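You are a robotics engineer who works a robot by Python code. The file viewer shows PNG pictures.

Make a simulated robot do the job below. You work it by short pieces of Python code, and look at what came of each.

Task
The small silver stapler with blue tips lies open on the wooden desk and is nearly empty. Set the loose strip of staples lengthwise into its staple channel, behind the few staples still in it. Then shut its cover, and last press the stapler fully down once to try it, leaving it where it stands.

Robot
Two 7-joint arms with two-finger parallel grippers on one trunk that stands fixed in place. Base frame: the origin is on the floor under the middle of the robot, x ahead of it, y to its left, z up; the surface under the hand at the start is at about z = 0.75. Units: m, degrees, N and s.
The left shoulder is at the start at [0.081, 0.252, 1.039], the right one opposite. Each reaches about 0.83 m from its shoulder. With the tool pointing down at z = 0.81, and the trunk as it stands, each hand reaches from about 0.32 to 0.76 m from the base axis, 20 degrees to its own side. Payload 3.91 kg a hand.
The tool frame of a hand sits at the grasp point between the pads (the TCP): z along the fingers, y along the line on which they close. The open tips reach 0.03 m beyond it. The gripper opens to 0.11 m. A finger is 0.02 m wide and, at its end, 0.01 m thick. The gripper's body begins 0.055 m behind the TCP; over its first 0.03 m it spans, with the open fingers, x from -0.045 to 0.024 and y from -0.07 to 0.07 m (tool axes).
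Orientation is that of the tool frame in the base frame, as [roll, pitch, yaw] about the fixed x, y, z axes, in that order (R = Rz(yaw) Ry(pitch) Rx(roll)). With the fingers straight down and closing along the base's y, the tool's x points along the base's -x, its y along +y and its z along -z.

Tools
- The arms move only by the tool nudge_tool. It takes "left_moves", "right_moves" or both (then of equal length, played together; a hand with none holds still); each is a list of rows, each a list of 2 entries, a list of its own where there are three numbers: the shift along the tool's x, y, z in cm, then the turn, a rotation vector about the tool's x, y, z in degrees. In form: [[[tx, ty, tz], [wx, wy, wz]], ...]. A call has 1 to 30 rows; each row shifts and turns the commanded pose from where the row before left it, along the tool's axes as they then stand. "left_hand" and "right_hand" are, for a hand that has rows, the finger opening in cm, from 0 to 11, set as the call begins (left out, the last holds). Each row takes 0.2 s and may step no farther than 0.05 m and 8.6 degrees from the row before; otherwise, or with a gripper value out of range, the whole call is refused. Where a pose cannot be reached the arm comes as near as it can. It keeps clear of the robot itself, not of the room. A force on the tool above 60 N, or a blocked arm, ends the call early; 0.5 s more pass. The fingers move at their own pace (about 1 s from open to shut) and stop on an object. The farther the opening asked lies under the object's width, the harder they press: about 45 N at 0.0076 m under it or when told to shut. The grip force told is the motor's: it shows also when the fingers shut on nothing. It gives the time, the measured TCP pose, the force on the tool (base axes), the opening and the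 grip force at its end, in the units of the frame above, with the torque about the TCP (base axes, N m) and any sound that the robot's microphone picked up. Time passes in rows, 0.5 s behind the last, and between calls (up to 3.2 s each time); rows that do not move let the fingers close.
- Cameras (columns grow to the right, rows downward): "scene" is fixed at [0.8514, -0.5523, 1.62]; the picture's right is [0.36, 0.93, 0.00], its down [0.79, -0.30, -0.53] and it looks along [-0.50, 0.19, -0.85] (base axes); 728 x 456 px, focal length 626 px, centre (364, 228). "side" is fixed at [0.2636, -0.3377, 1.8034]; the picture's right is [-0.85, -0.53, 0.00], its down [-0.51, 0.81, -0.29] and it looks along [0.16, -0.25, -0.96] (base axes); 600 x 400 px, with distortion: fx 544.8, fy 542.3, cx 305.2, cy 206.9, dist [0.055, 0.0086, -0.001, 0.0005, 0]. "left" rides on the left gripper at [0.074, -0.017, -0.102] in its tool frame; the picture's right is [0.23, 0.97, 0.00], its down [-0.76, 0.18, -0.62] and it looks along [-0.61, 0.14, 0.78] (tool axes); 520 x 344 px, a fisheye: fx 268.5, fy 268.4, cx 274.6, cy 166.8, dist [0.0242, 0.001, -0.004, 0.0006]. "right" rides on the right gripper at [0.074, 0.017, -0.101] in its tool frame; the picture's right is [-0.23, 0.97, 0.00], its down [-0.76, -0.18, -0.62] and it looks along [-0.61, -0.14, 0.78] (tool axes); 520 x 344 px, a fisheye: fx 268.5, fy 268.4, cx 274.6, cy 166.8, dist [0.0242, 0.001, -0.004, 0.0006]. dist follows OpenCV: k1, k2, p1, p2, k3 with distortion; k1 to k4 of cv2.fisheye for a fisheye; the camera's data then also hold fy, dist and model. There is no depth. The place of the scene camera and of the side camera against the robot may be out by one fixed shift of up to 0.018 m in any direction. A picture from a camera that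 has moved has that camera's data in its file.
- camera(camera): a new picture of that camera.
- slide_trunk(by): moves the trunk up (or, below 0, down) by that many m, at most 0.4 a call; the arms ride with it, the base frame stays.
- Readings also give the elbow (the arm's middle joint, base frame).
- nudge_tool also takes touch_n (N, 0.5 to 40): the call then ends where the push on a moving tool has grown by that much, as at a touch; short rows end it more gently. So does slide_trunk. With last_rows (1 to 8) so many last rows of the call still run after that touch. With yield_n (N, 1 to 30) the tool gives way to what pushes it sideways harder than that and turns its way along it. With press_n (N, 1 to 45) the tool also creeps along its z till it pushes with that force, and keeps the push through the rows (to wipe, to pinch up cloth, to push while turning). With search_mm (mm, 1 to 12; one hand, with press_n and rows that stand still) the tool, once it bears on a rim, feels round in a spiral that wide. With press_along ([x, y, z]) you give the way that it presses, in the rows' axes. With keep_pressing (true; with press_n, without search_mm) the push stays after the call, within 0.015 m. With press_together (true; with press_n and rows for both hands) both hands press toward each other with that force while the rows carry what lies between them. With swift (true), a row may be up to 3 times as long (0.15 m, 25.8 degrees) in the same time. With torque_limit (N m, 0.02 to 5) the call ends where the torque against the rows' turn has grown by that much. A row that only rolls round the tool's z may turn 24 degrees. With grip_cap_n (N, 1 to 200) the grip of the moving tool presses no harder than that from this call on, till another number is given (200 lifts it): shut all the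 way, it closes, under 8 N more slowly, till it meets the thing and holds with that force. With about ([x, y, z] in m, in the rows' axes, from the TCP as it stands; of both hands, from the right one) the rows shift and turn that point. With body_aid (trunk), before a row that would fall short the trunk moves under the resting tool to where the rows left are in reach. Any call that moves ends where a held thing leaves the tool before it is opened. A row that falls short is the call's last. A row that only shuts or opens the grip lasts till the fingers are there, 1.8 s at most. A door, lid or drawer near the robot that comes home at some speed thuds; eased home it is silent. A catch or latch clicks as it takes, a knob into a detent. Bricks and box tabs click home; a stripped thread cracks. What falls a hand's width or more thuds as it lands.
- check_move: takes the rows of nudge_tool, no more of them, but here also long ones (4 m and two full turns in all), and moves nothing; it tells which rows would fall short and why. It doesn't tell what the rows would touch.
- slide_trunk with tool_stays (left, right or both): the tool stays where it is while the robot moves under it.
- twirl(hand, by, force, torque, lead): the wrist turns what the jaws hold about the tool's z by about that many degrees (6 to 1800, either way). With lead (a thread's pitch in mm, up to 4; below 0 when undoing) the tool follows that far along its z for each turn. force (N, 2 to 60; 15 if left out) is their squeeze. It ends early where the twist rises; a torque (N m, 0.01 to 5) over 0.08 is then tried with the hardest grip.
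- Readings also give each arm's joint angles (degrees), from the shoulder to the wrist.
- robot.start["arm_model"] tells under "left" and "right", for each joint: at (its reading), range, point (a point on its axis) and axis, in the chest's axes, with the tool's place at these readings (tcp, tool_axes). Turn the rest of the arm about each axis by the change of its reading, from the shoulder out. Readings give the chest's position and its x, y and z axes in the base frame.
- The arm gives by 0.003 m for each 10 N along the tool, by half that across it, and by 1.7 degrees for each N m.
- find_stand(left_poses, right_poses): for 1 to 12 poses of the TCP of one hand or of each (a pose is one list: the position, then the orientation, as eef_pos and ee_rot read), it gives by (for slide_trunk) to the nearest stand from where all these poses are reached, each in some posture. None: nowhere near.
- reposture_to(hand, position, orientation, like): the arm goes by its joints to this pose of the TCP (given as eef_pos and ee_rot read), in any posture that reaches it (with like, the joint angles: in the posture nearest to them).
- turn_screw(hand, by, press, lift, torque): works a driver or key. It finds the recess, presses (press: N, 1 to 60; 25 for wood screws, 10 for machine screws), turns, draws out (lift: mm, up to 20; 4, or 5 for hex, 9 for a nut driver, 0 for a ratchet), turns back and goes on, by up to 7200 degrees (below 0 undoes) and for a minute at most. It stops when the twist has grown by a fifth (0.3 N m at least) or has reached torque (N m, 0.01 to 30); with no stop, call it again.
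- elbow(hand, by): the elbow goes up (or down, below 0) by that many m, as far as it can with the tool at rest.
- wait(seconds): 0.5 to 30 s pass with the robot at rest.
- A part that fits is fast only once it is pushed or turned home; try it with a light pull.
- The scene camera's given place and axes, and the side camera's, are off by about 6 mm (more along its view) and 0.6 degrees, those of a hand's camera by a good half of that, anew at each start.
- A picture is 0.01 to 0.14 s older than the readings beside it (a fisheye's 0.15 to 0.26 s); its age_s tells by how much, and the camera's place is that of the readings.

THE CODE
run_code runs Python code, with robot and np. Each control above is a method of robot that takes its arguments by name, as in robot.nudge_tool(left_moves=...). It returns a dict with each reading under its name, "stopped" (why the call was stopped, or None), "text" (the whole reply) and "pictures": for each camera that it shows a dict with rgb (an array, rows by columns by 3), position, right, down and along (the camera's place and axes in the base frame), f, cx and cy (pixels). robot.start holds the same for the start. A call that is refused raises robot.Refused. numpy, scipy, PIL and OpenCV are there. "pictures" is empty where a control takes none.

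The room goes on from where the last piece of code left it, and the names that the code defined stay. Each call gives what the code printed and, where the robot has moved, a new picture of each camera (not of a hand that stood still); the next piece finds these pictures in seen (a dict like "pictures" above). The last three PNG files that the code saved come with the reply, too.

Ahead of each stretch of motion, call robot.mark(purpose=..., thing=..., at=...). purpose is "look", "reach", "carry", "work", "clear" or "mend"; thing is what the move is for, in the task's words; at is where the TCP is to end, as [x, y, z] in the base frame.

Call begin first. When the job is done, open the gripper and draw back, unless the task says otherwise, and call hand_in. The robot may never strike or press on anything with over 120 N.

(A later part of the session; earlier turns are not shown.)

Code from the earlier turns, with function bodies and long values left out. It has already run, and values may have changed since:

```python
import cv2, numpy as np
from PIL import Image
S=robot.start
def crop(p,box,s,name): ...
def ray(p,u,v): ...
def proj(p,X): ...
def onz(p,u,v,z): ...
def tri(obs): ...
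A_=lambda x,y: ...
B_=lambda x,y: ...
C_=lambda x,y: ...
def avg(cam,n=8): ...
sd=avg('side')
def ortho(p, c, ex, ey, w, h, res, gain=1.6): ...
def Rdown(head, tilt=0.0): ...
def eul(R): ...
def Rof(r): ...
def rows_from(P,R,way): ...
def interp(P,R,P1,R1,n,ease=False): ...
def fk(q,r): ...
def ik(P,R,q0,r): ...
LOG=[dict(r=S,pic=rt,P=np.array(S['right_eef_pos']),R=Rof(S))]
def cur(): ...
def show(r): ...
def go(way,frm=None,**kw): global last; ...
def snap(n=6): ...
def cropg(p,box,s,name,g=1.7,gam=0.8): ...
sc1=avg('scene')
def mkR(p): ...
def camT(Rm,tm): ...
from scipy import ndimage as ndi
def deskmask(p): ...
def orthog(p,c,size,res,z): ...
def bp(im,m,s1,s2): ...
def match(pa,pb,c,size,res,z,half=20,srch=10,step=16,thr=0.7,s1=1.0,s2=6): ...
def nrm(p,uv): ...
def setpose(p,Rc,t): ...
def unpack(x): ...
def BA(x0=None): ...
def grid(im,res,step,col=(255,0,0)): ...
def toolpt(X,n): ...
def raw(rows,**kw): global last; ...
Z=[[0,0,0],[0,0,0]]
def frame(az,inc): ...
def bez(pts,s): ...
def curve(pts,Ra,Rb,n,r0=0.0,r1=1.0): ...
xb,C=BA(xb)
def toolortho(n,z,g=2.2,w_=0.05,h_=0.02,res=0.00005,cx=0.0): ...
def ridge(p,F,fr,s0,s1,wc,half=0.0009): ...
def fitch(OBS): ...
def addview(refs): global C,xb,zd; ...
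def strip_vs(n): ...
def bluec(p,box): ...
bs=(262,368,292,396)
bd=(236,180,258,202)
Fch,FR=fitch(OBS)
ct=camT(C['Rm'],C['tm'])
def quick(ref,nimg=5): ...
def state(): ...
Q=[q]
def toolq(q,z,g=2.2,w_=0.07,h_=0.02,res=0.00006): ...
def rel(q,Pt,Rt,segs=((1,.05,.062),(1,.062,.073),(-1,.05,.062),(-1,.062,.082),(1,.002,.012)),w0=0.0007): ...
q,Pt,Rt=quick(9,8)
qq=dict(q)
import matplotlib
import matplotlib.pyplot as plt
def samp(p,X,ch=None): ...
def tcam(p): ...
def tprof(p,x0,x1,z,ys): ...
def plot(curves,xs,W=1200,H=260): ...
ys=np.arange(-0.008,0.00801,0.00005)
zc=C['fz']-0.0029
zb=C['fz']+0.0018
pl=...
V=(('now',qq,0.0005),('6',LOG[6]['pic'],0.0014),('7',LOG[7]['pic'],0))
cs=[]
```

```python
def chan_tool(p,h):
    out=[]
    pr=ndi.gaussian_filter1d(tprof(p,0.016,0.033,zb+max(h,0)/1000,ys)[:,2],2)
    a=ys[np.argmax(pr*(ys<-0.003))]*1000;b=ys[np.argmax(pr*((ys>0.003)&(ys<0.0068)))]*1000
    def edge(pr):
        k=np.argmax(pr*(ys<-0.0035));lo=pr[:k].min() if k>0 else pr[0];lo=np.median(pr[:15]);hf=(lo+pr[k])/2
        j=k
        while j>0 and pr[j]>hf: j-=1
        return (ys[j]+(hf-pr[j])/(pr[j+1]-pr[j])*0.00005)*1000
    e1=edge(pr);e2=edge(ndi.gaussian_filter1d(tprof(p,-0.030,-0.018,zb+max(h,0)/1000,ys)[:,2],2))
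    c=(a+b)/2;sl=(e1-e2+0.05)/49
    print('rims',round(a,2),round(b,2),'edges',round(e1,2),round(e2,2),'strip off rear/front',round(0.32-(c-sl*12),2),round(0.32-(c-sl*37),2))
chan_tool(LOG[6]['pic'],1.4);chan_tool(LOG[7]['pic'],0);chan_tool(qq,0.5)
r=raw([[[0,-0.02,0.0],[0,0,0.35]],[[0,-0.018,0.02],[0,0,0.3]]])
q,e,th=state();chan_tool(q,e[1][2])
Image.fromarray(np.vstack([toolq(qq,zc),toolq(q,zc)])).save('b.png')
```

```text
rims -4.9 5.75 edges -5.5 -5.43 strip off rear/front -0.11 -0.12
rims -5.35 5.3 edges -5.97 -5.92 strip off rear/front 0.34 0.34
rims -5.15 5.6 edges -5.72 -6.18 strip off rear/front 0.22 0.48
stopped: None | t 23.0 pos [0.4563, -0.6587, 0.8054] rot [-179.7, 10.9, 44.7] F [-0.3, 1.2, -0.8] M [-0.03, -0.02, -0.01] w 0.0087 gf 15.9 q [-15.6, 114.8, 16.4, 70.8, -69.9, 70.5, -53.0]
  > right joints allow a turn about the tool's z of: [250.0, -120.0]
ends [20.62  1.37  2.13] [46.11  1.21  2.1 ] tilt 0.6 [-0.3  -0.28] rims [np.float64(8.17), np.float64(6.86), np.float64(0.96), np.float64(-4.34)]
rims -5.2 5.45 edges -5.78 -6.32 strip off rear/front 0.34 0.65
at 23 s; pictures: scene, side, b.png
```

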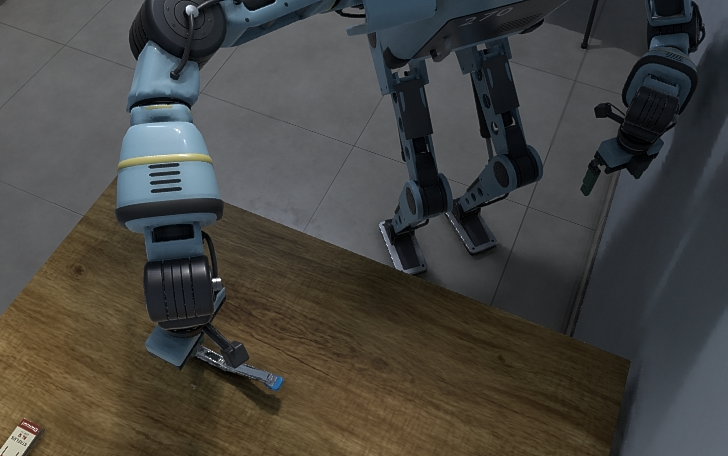

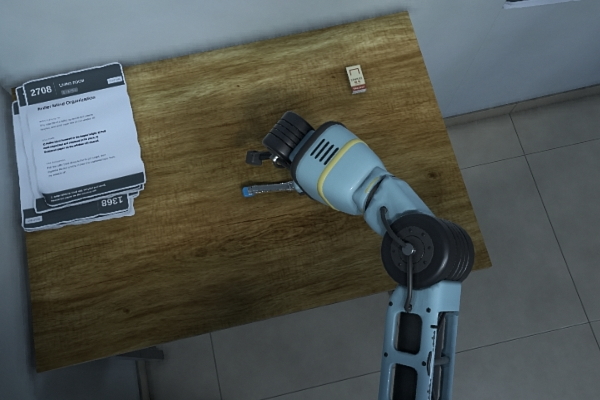

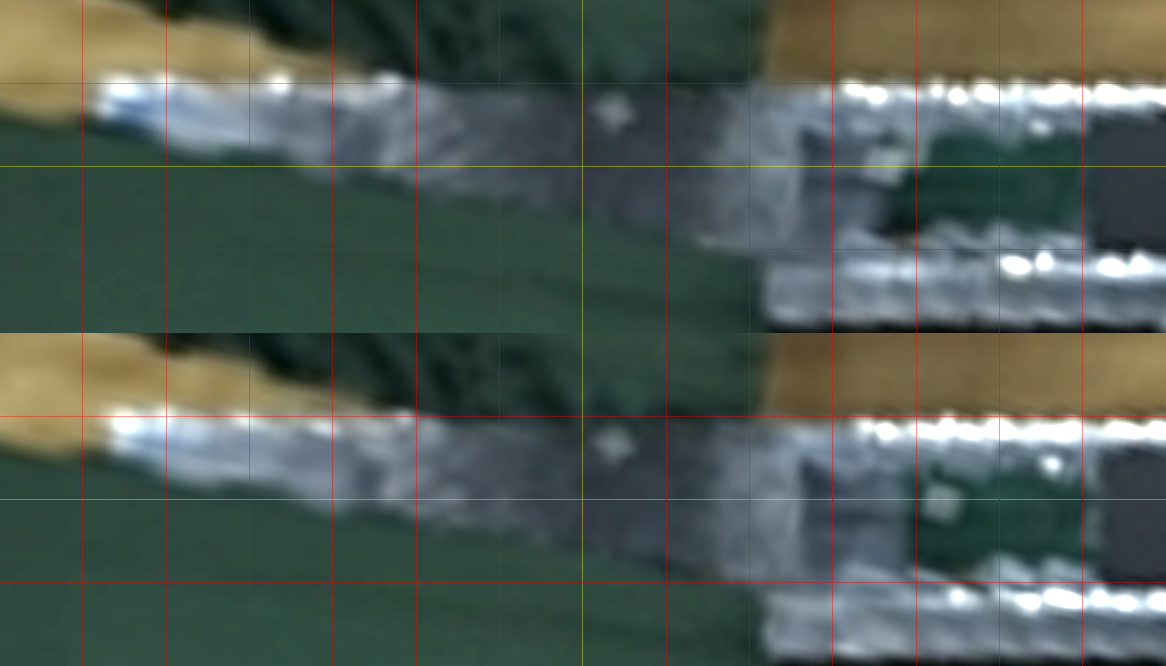

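```python
q12,Pt,Rt=quick(9,8);rel(q12,Pt,Rt,w0=0.0014);print(Pt,eul(Rt))
for nm,p in(('6',C[6]),('7',C[7]),('8',C[8]),('9',C[9]),('10',Q[1]),('11',qq),('12',q12)):
    Rt_=mkR(p)@C['Rm'].T;print(nm,(p['position']-Rt_@C['tm']),eul(Rt_).round(2))
Image.fromarray(np.vstack([grid(ortho(p,Fch+FR[0]*0.058,FR[0],FR[1],0.13,0.026,0.0001,1.6),0.0001,0.005) for p in (C[6],Q[1],qq,q12)])).save('a.png')
sc12=avg('scene');sd12=avg('side');print(bluec(sc12,bs)-bluec(sc1,bs),bluec(sd12,bd)-bluec(sd,bd))
Image.fromarray(np.vstack([cropg(p,(185,330,295,400),8,None,1.3) for p in (sc1,sc12)])).save('b.png')
```

```text
[(1, 56, 6.59), (1, 68, 6.49), (-1, 56, -4.03), (-1, 72, -4.34), (1, 7, 7.37)]
[ 0.4557 -0.6593  0.8048] [-179.7207   10.6494   44.8895]
6 [ 0.4564 -0.66    0.8041] [-179.83   10.78   45.08]
7 [ 0.4564 -0.6606  0.802 ] [-179.98   11.05   45.39]
8 [ 0.4562 -0.6607  0.7999] [-179.98   11.11   45.38]
9 [ 0.4563 -0.6606  0.7998] [-179.99   11.08   45.38]
10 [ 0.4556 -0.6601  0.7995] [179.97  11.03  45.37]
11 [ 0.4558 -0.6596  0.8033] [-179.95   11.06   45.38]
12 [ 0.4557 -0.6593  0.8048] [-179.72   10.65   44.89]
[-0.2832 -0.2841] [ 0.1117 -0.7864]
at 23 s; pictures: a.png, b.png
```

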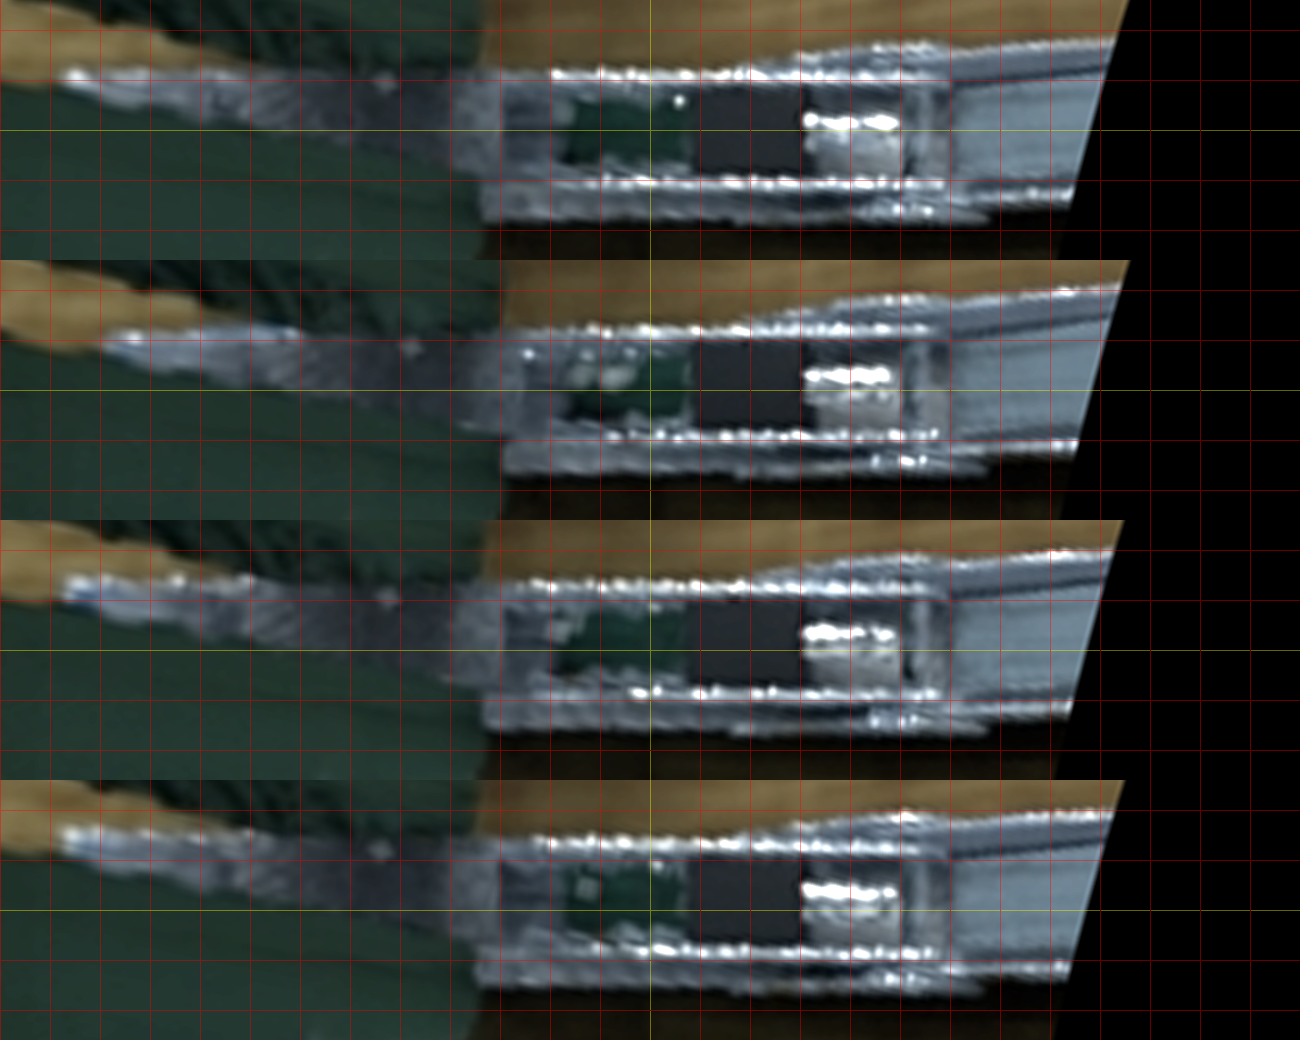

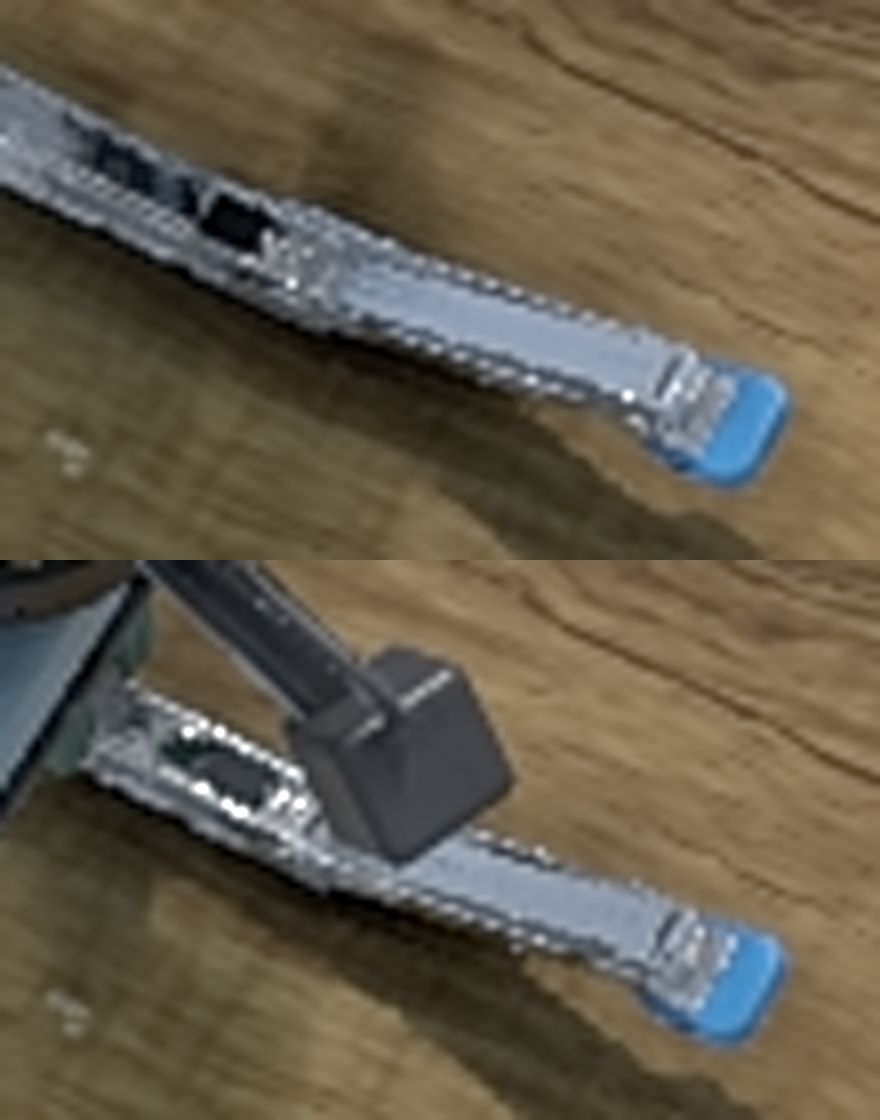

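```python
r=robot.wait(seconds=0.6);last=r;show(r)
q13,Pt,Rt=quick(9,8);rel(q13,Pt,Rt,w0=0.0014);print(Pt,eul(Rt),q13['age_s'])
e=[np.array(FR)@(Pt+Rt@np.array([x_,0.00032,C['fz']+0.0018])-Fch)*1000 for x_ in (-0.0122,0.0133)];print(e)
chan_tool(q13,e[1][2])
sc13=avg('scene');print(bluec(sc13,bs)-bluec(sc1,bs))
QS={'5':[-14.1,114.6,16.7,70.8,-70.2,71.5,-53.6],'6':[-16.3,114.9,16.8,70.3,-69.8,70.3,-53.7],'7':[-16.3,114.9,16.6,70.6,-70.2,70.0,-53.7],'8':[-16.7,114.9,16.6,70.5,-70.1,69.8,-53.7],'9':[-16.7,114.9,16.6,70.5,-70.1,69.7,-53.7],'10':[-16.4,114.8,16.5,70.8,-70.3,69.7,-53.5],'11':[-15.6,114.8,16.3,71.1,-70.4,70.3,-53.3],'12':[-15.6,114.8,16.4,70.8,-69.9,70.5,-53.0],'13':r['right_joint angles']}
for k,v in QS.items():
    P_,R_=fk(v,r);print(k,(np.array(FR)@(P_+R_@np.array([0.0133,0,0.032])-Fch)*1000).round(2),eul(R_).round(2))
print(r['chest position'],S['chest position'])
Image.fromarray(np.vstack([toolq(p,zc) for p in (qq,q12,q13)])).save('b.png')
```

```text
stopped: None | t 23.6 pos [0.4562, -0.6587, 0.8052] rot [-179.7, 10.9, 44.7] F [0.2, 0.4, 0.7] M [-0.01, -0.02, 0.0] w 0.0087 gf 15.5 q [-15.7, 114.8, 16.4, 70.8, -70.0, 70.5, -53.0]
[(1, 56, 6.56), (1, 68, 6.47), (-1, 56, -4.09), (-1, 72, -4.31), (1, 7, 7.39)]
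[ 0.456  -0.6591  0.8045] [-179.8087   10.8441   44.6069] 0.176
[array([20.9317,  1.2771,  1.9101]), array([46.4299,  0.9957,  1.7966])]
rims -5.35 5.3 edges -5.94 -6.32 strip off rear/front 0.45 0.67
[-0.2966 -0.2857]
5 [46.77 -0.76 15.84] [179.92  10.2   45.12]
6 [46.17  0.09  3.42] [-179.73   10.81   45.15]
7 [45.76  0.26  1.83] [-179.9    11.09   45.52]
8 [45.27  0.68 -0.8 ] [-179.78   11.18   45.45]
9 [45.51  0.37 -0.79] [-179.86   11.12   45.45]
10 [45.77  0.88 -0.28] [-179.94   11.09   45.46]
11 [45.79  1.76  3.79] [-179.85   11.11   45.41]
12 [46.14  1.62  4.91] [-179.73   10.79   44.68]
13 [45.64  1.74  4.18] [-179.71   10.93   44.73]
[0.0635, 0.0002, 1.0501] [0.0635, 0.0002, 1.05]
at 24 s; pictures: scene, side, b.png
```

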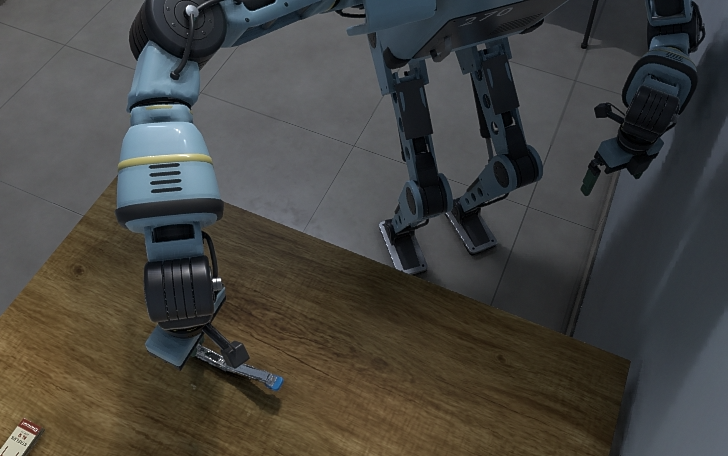

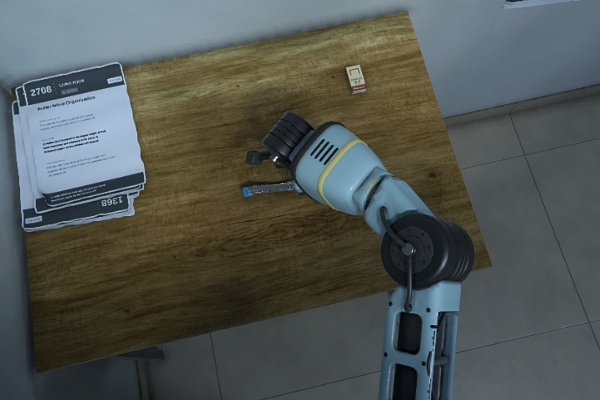

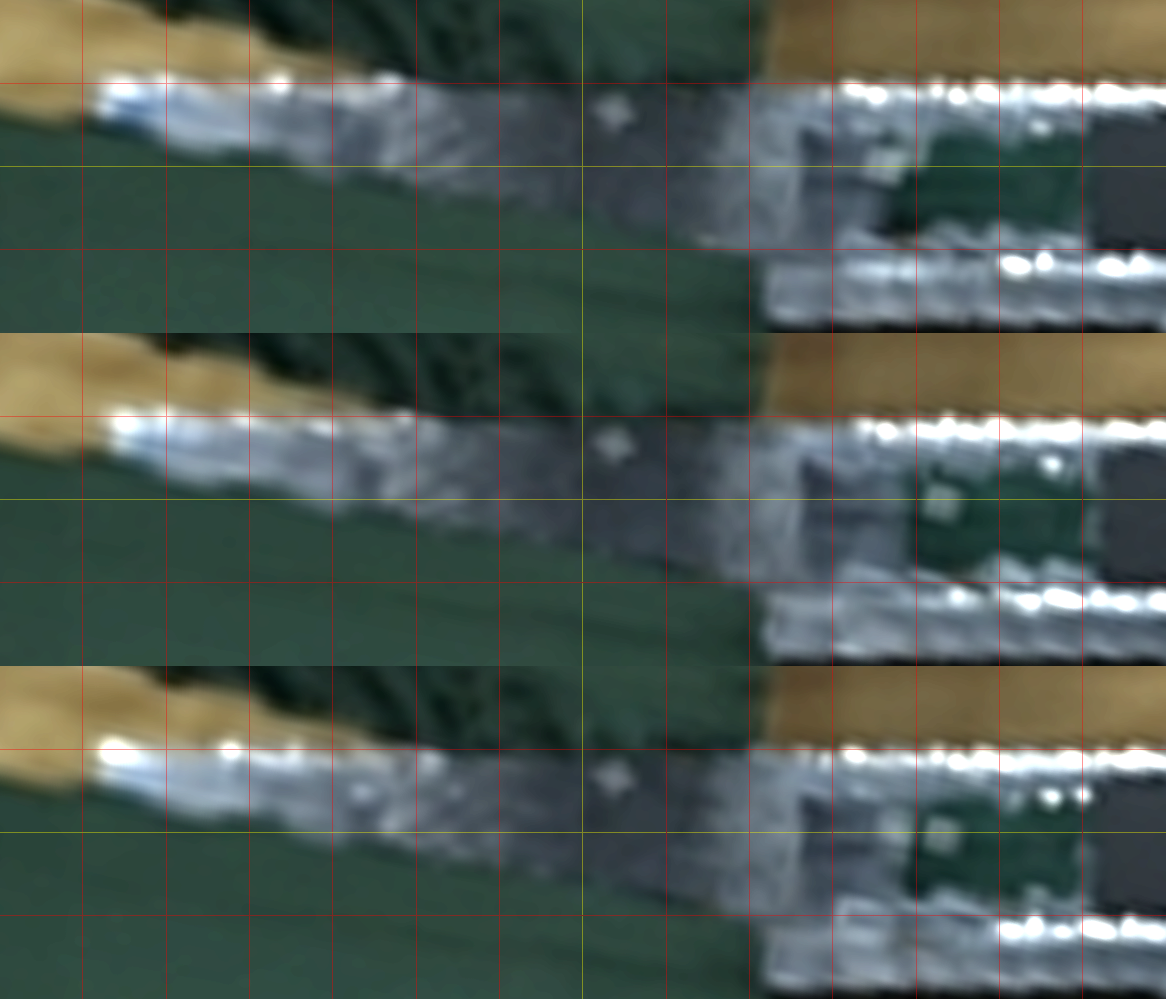

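```python
def meas():
    q,Pt,Rt=quick(9,6)
    e=[np.array(FR)@(Pt+Rt@np.array([x_,0.00032,C['fz']+0.0018])-Fch)*1000 for x_ in (-0.0122,0.0133)]
    d=bluec(avg('scene',4),bs)-bluec(sc13,bs)
    print('ends',e[0].round(2),e[1].round(2),eul(Rt).round(2),'cover px',d.round(2),'tilt',round(-d[1]/0.47,1))
    rel(q,Pt,Rt,w0=0.0013);chan_tool(q,e[1][2]);return q,e
r=raw([[[0,-0.03,0.04],[0,0,0.25]],[[0,-0.025,0.04],[0,0,0.2]],Z,Z])
q14,e=meas()
Image.fromarray(np.vstack([toolq(p,zc) for p in (q13,q14)])).save('b.png')
```

```text
stopped: None | t 24.5 pos [0.4556, -0.6588, 0.8046] rot [-179.7, 10.8, 44.3] F [0.2, 0.1, -0.4] M [-0.01, 0.02, 0.03] w 0.0087 gf 16.3 q [-16.0, 114.9, 16.4, 70.6, -69.7, 70.4, -52.6]
  > right joints allow a turn about the tool's z of: [250.0, -120.0]
ends [21.14  1.28  0.9 ] [46.64  0.99  0.8 ] [-179.82   10.82   44.58] cover px [0.   0.01] tilt -0.0
[(1, 56, 6.56), (1, 68, 6.47), (-1, 56, -4.04), (-1, 72, -4.31), (1, 7, 7.23)]
rims -5.35 5.3 edges -5.95 -6.17 strip off rear/front 0.41 0.55
at 25 s; pictures: scene, side, b.png
```

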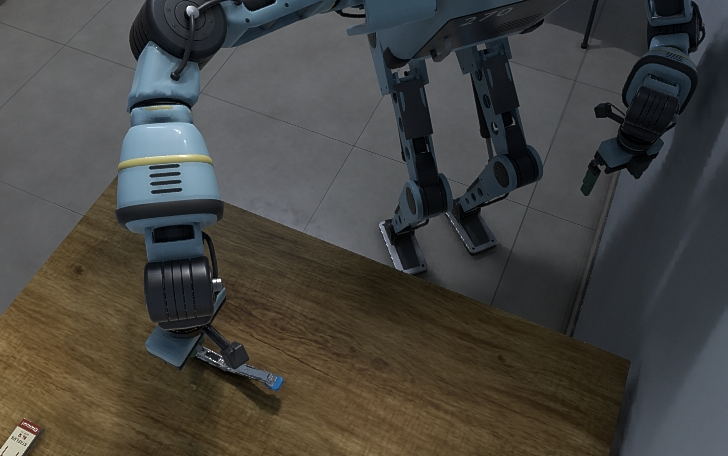

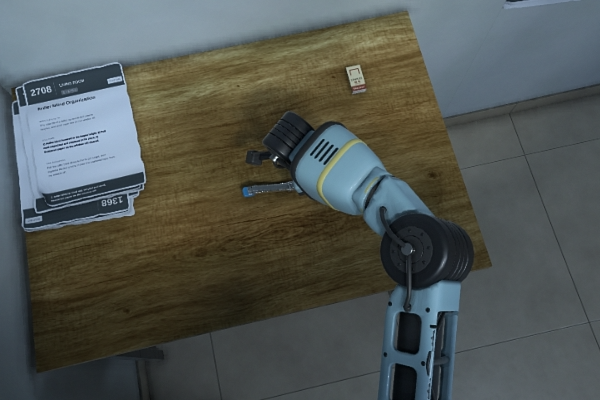

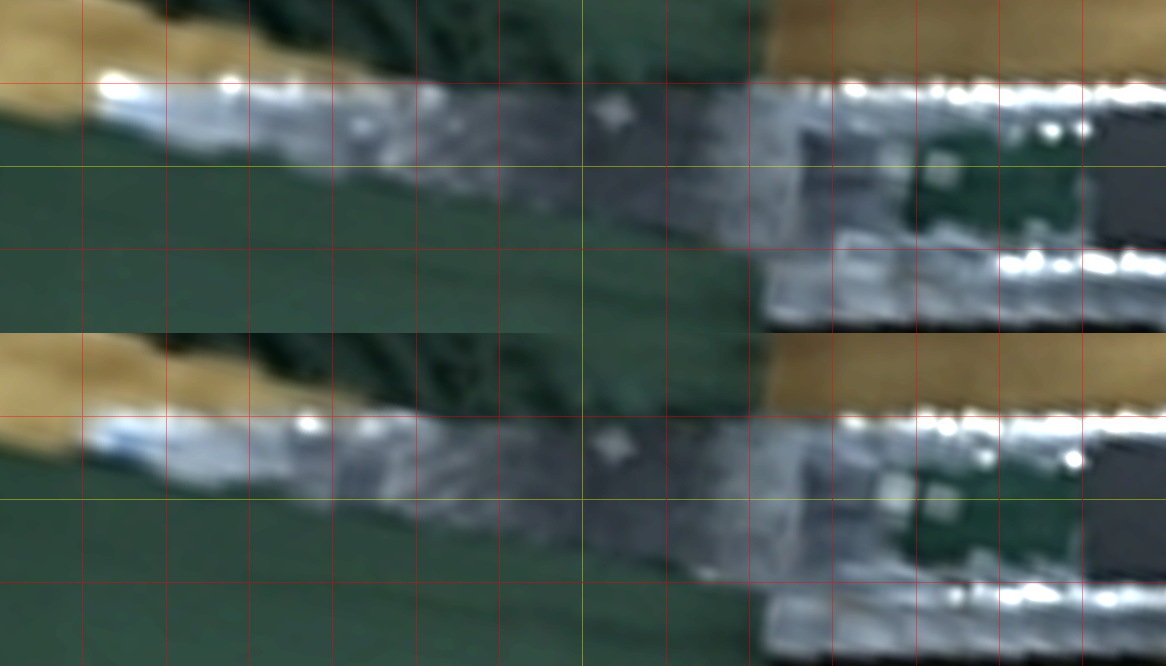

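```python
r=raw([[[0,-0.03,0.0],[0,0,0.1]],Z,Z,Z])
q15,e=meas()
Image.fromarray(np.vstack([toolq(p,zc) for p in (q14,q15)])).save('b.png')
```

```text
stopped: None | t 25.4 pos [0.4546, -0.6587, 0.8039] rot [-179.7, 10.8, 44.3] F [0.2, -0.3, -0.1] M [0.04, -0.01, -0.04] w 0.0087 gf 15.7 q [-15.6, 114.8, 16.3, 70.9, -69.9, 70.4, -52.4]
  > right joints allow a turn about the tool's z of: [250.0, -120.0]
ends [20.8   2.33  0.8 ] [46.3   1.82  0.69] [-179.81   10.83   44.1 ] cover px [ 0.03 -0.05] tilt 0.1
[(1, 56, 6.56), (1, 68, 6.48), (-1, 56, -4.1), (-1, 72, -4.3), (1, 7, 7.31)]
rims -4.6 6.0 edges -5.22 -5.22 strip off rear/front -0.37 -0.34
at 25 s; pictures: scene, side, b.png
```

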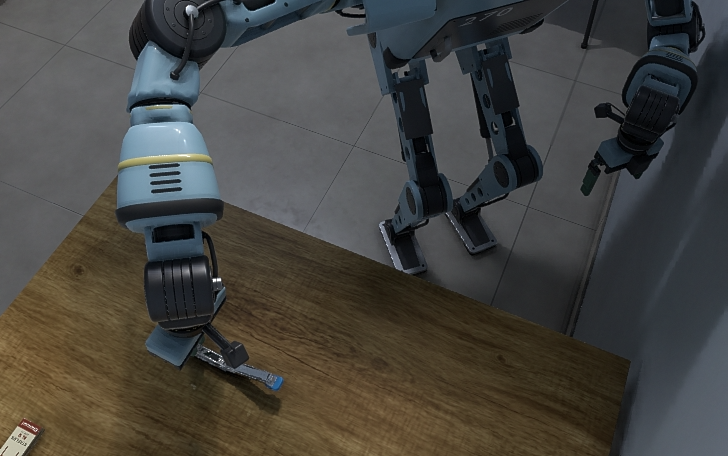

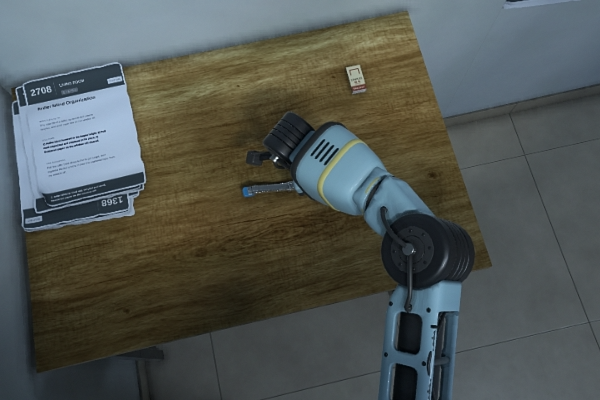

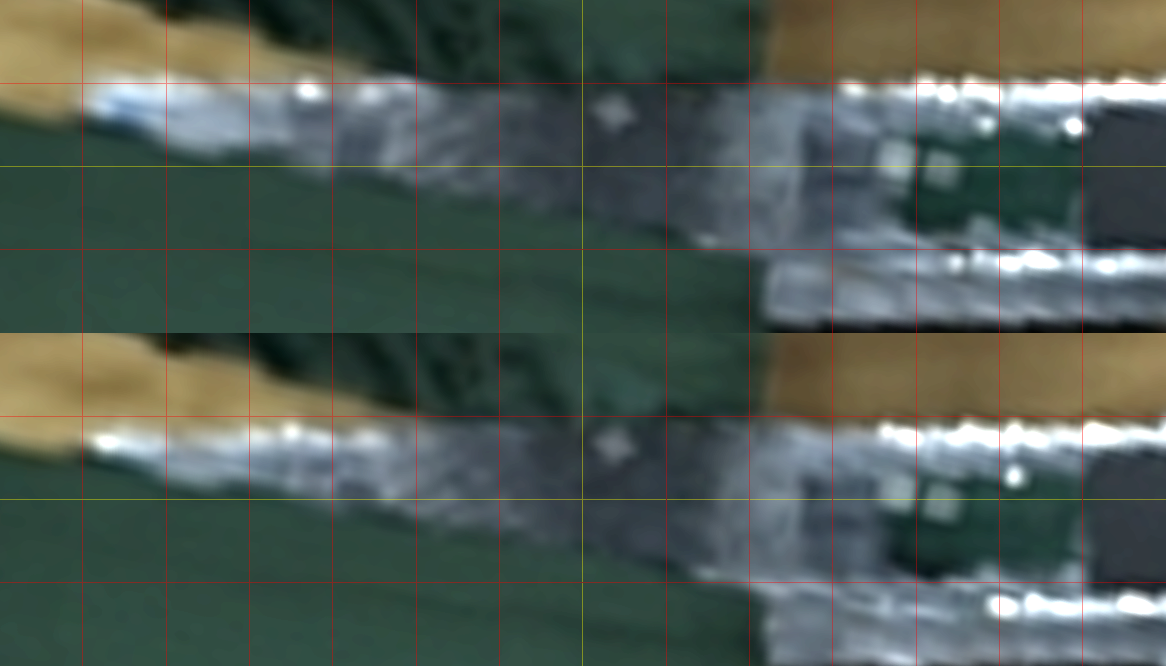

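```python
r=raw([[[0,0.005,0.055],[0,0,0]],Z,Z,Z])
q16,e=meas()
Image.fromarray(np.vstack([toolq(p,zc) for p in (q15,q16)])).save('b.png')
```

```text
stopped: None | t 26.3 pos [0.4547, -0.6586, 0.8036] rot [-179.7, 10.8, 44.3] F [0.3, 0.2, 1.4] M [0.02, -0.03, 0.0] w 0.0087 gf 15.8 q [-15.7, 114.8, 16.3, 70.9, -69.9, 70.4, -52.5]
  > right joints allow a turn about the tool's z of: [250.0, -120.0]
ends [20.87  2.26  0.52] [46.36  1.76  0.43] [-179.82   10.81   44.1 ] cover px [-0.1  -0.28] tilt 0.6
[(1, 56, 6.58), (1, 68, 6.47), (-1, 56, -4.09), (-1, 72, -4.29), (1, 7, 7.35)]
rims -4.7 5.95 edges -5.3 -5.24 strip off rear/front -0.31 -0.31
at 26 s; pictures: scene, side, b.png
```

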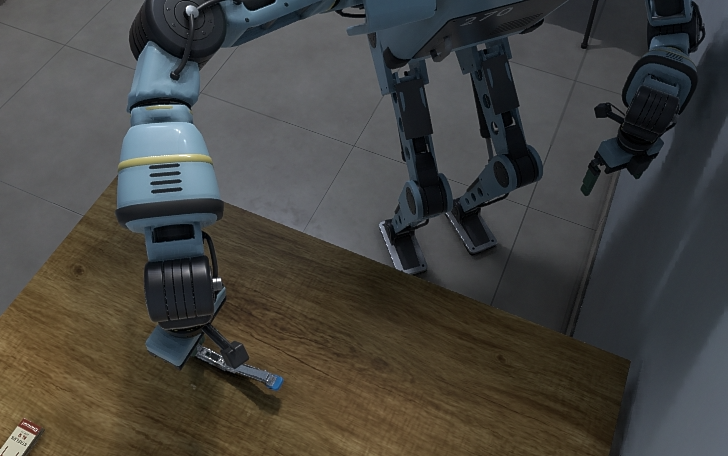

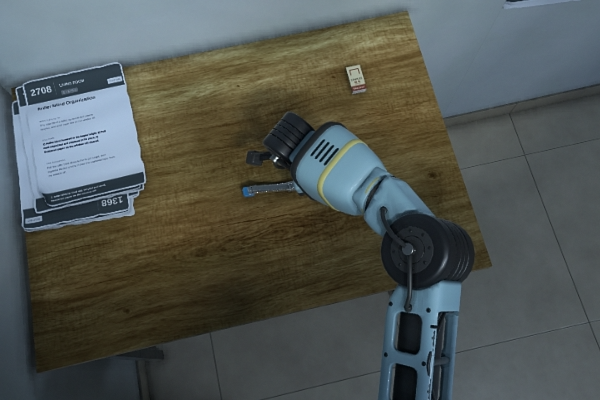

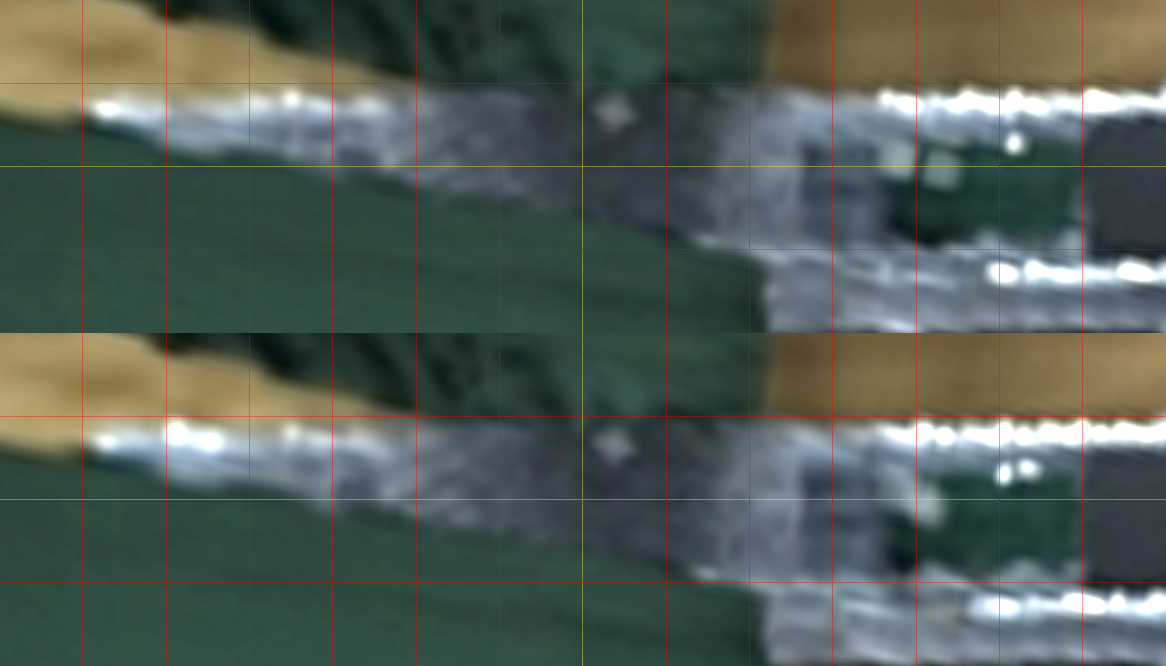

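```python
r=raw([[[0,0.0,-0.08],[0,0,0]],[[0,0.035,0],[0,0,0]],[[0,0.035,0],[0,0,0]],Z,Z,Z])
q17,e=meas()
Image.fromarray(np.vstack([toolq(p,zc) for p in (LOG[7]['pic'],q17)])).save('b.png')
```

```text
stopped: None | t 27.6 pos [0.4572, -0.6598, 0.8042] rot [-179.7, 10.8, 44.3] F [-0.3, 1.0, -0.1] M [0.0, -0.02, 0.01] w 0.0087 gf 15.8 q [-16.0, 114.9, 16.4, 70.5, -69.7, 70.4, -52.7]
  > right joints allow a turn about the tool's z of: [250.0, -120.0]
ends [20.51  0.92  0.8 ] [46.    0.42  0.7 ] [-179.81   10.82   44.11] cover px [-0.14 -0.17] tilt 0.4
[(1, 56, 6.55), (1, 68, 6.45), (-1, 56, -4.08), (-1, 72, -4.29), (1, 7, 7.44)]
rims -6.0 4.6 edges -6.61 -6.61 strip off rear/front 1.03 1.06
at 28 s; pictures: scene, side, b.png
```

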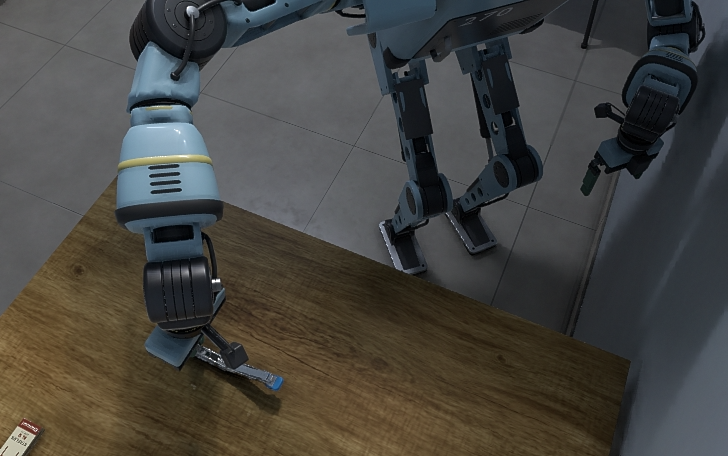

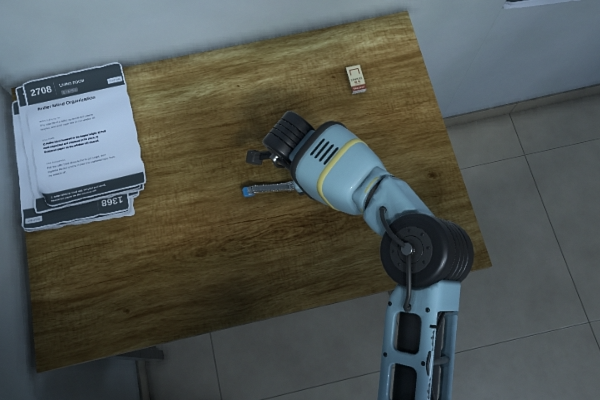

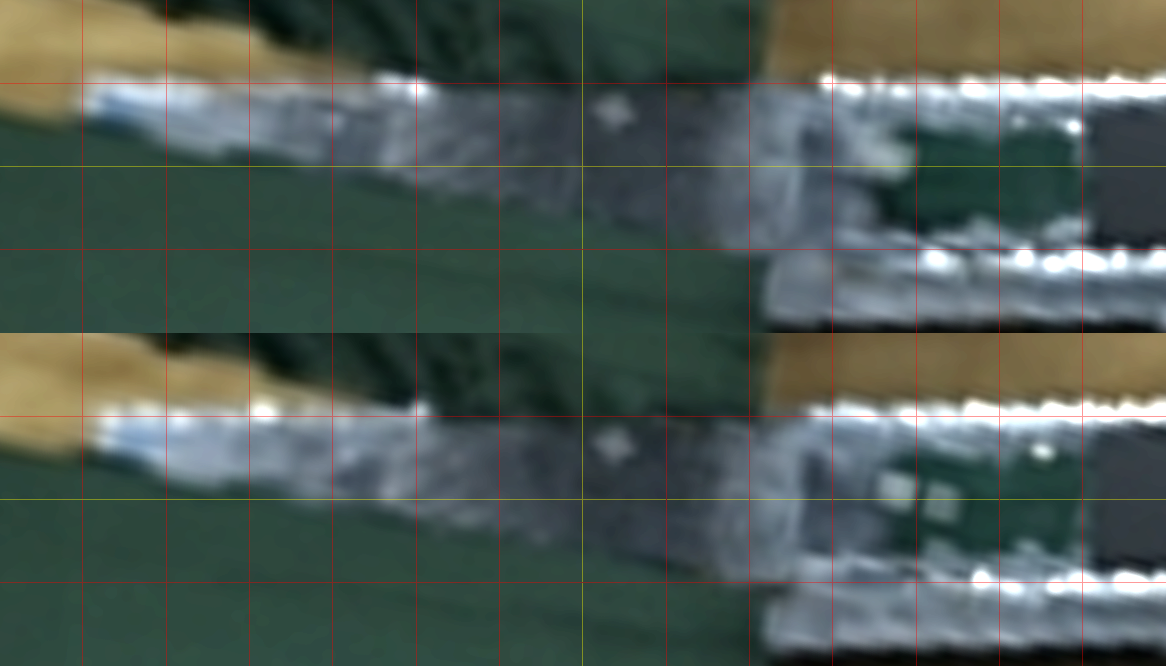

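```python
r=raw([[[0,-0.01,-0.1],[0,0,0]],[[0,-0.055,-0.1],[0,0,0]],[[0,0,0.07],[0,0,0]],[[0,0,0.07],[0,0,0]],Z,Z,Z])
q18,e=meas()
Image.fromarray(np.vstack([toolq(p,zc) for p in (LOG[7]['pic'],q18)])).save('b.png')
```

```text
stopped: None | t 29.1 pos [0.4562, -0.6598, 0.8051] rot [-179.7, 10.8, 44.3] F [0.4, -0.4, -0.2] M [0.0, 0.01, -0.01] w 0.0087 gf 15.4 q [-15.9, 114.9, 16.4, 70.5, -69.7, 70.5, -52.7]
  > right joints allow a turn about the tool's z of: [250.0, -120.0]
ends [20.86  1.05  1.45] [46.35  0.54  1.35] [-179.81   10.82   44.09] cover px [-0.15 -0.15] tilt 0.3
[(1, 56, 6.57), (1, 68, 6.43), (-1, 56, -4.15), (-1, 72, -4.32), (1, 7, 7.36)]
rims -5.9 4.75 edges -6.5 -6.4 strip off rear/front 0.88 0.86
at 29 s; pictures: scene, side, b.png
```

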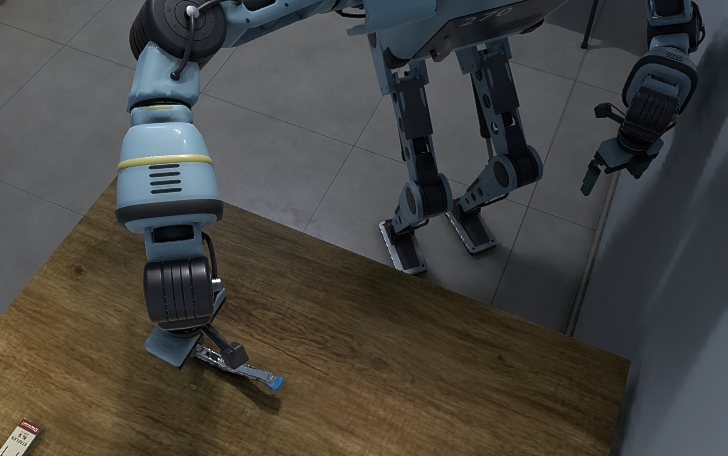

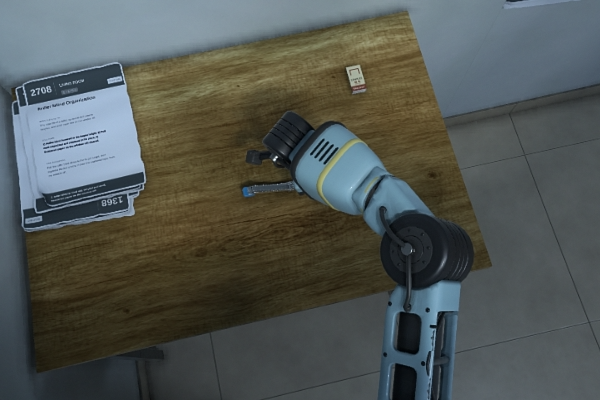

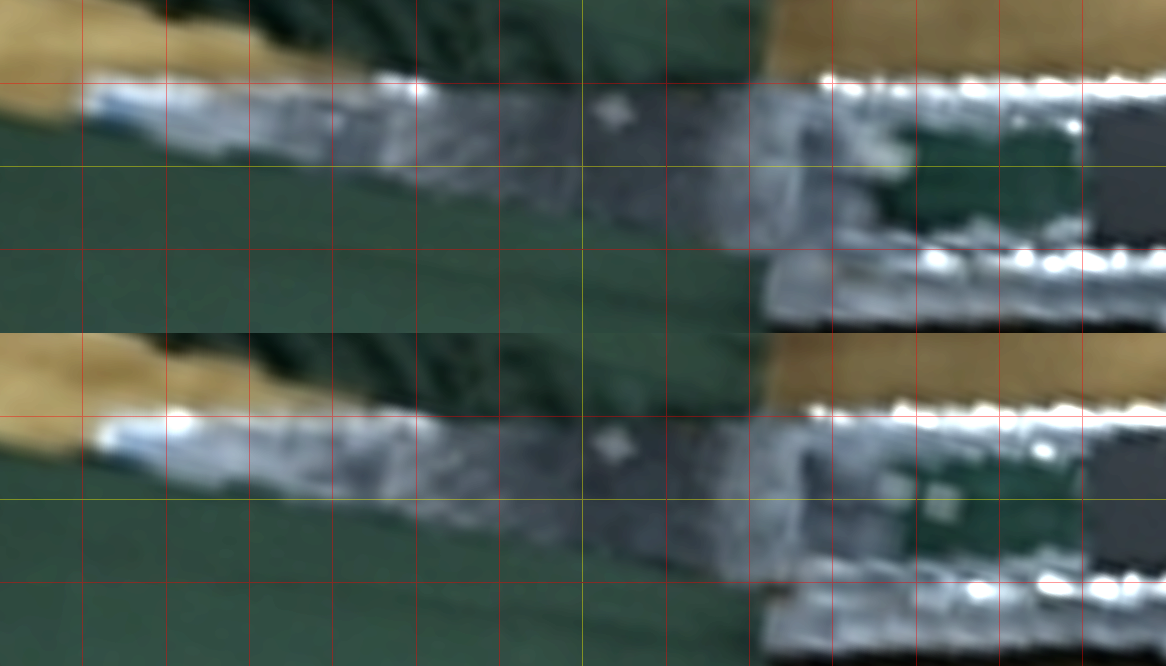

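```python
robot.mark(purpose='work',thing='strip of staples into the staple channel',at=[0.4555,-0.6595,0.8028])
r=raw([[[0,0,0.07],[0,0,0]],[[0,0,0.07],[0,0,0]],[[0,0,0.06],[0,0,0]],[[0,-0.02,0],[0,0,0]],[[0,-0.02,0],[0,0,0]],Z,Z,Z])
q19,e=meas()
def frontend(p):
    ss=np.arange(-0.006,0.008,0.00005);ws=np.arange(0.0058,0.0068,0.0001)
    X=Fch+ss[:,None,None]*FR[0]+ws[None,:,None]*FR[1];a=samp(p,X).mean(1);g=a[:,2]-0.5*a[:,0]
    lo=np.median(g[:30]);hi=np.percentile(g,80);return ss[np.argmax(g>(lo+hi)/2)]*1000
print('front end s',[round(frontend(p),2) for p in (q13,q14,q15,q16,q17,q18,q19)])
Image.fromarray(np.vstack([toolq(p,zc) for p in (LOG[7]['pic'],q19)])).save('b.png')
Image.fromarray(np.vstack([grid(ortho(p,Fch+FR[0]*0.045,FR[0],FR[1],0.11,0.024,0.0001,1.6),0.0001,0.005) for p in (C[7],q14,q16,q18,q19)])).save('a.png')
```

```text
stopped: None | t 30.8 pos [0.4558, -0.659, 0.8033] rot [-179.7, 10.8, 44.3] F [0.1, 0.0, 1.6] M [-0.02, 0.01, -0.02] w 0.0087 gf 16.0 q [-15.8, 114.8, 16.3, 70.8, -69.8, 70.3, -52.5]
  > right joints allow a turn about the tool's z of: [250.0, -120.0]
ends [20.77  2.08  0.35] [46.26  1.58  0.25] [-179.82   10.81   44.1 ] cover px [-0.41 -0.27] tilt 0.6
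[(1, 56, 6.58), (1, 68, 6.45), (-1, 56, -4.06), (-1, 72, -4.31), (1, 7, 7.27)]
rims -4.9 5.75 edges -5.46 -5.31 strip off rear/front -0.13 -0.18
front end s [np.float64(-0.95), np.float64(-0.7), np.float64(0.85), np.float64(1.35), np.float64(-0.7), np.float64(-0.85), np.float64(1.25)]
at 31 s; pictures: scene, side, b.png, a.png
```

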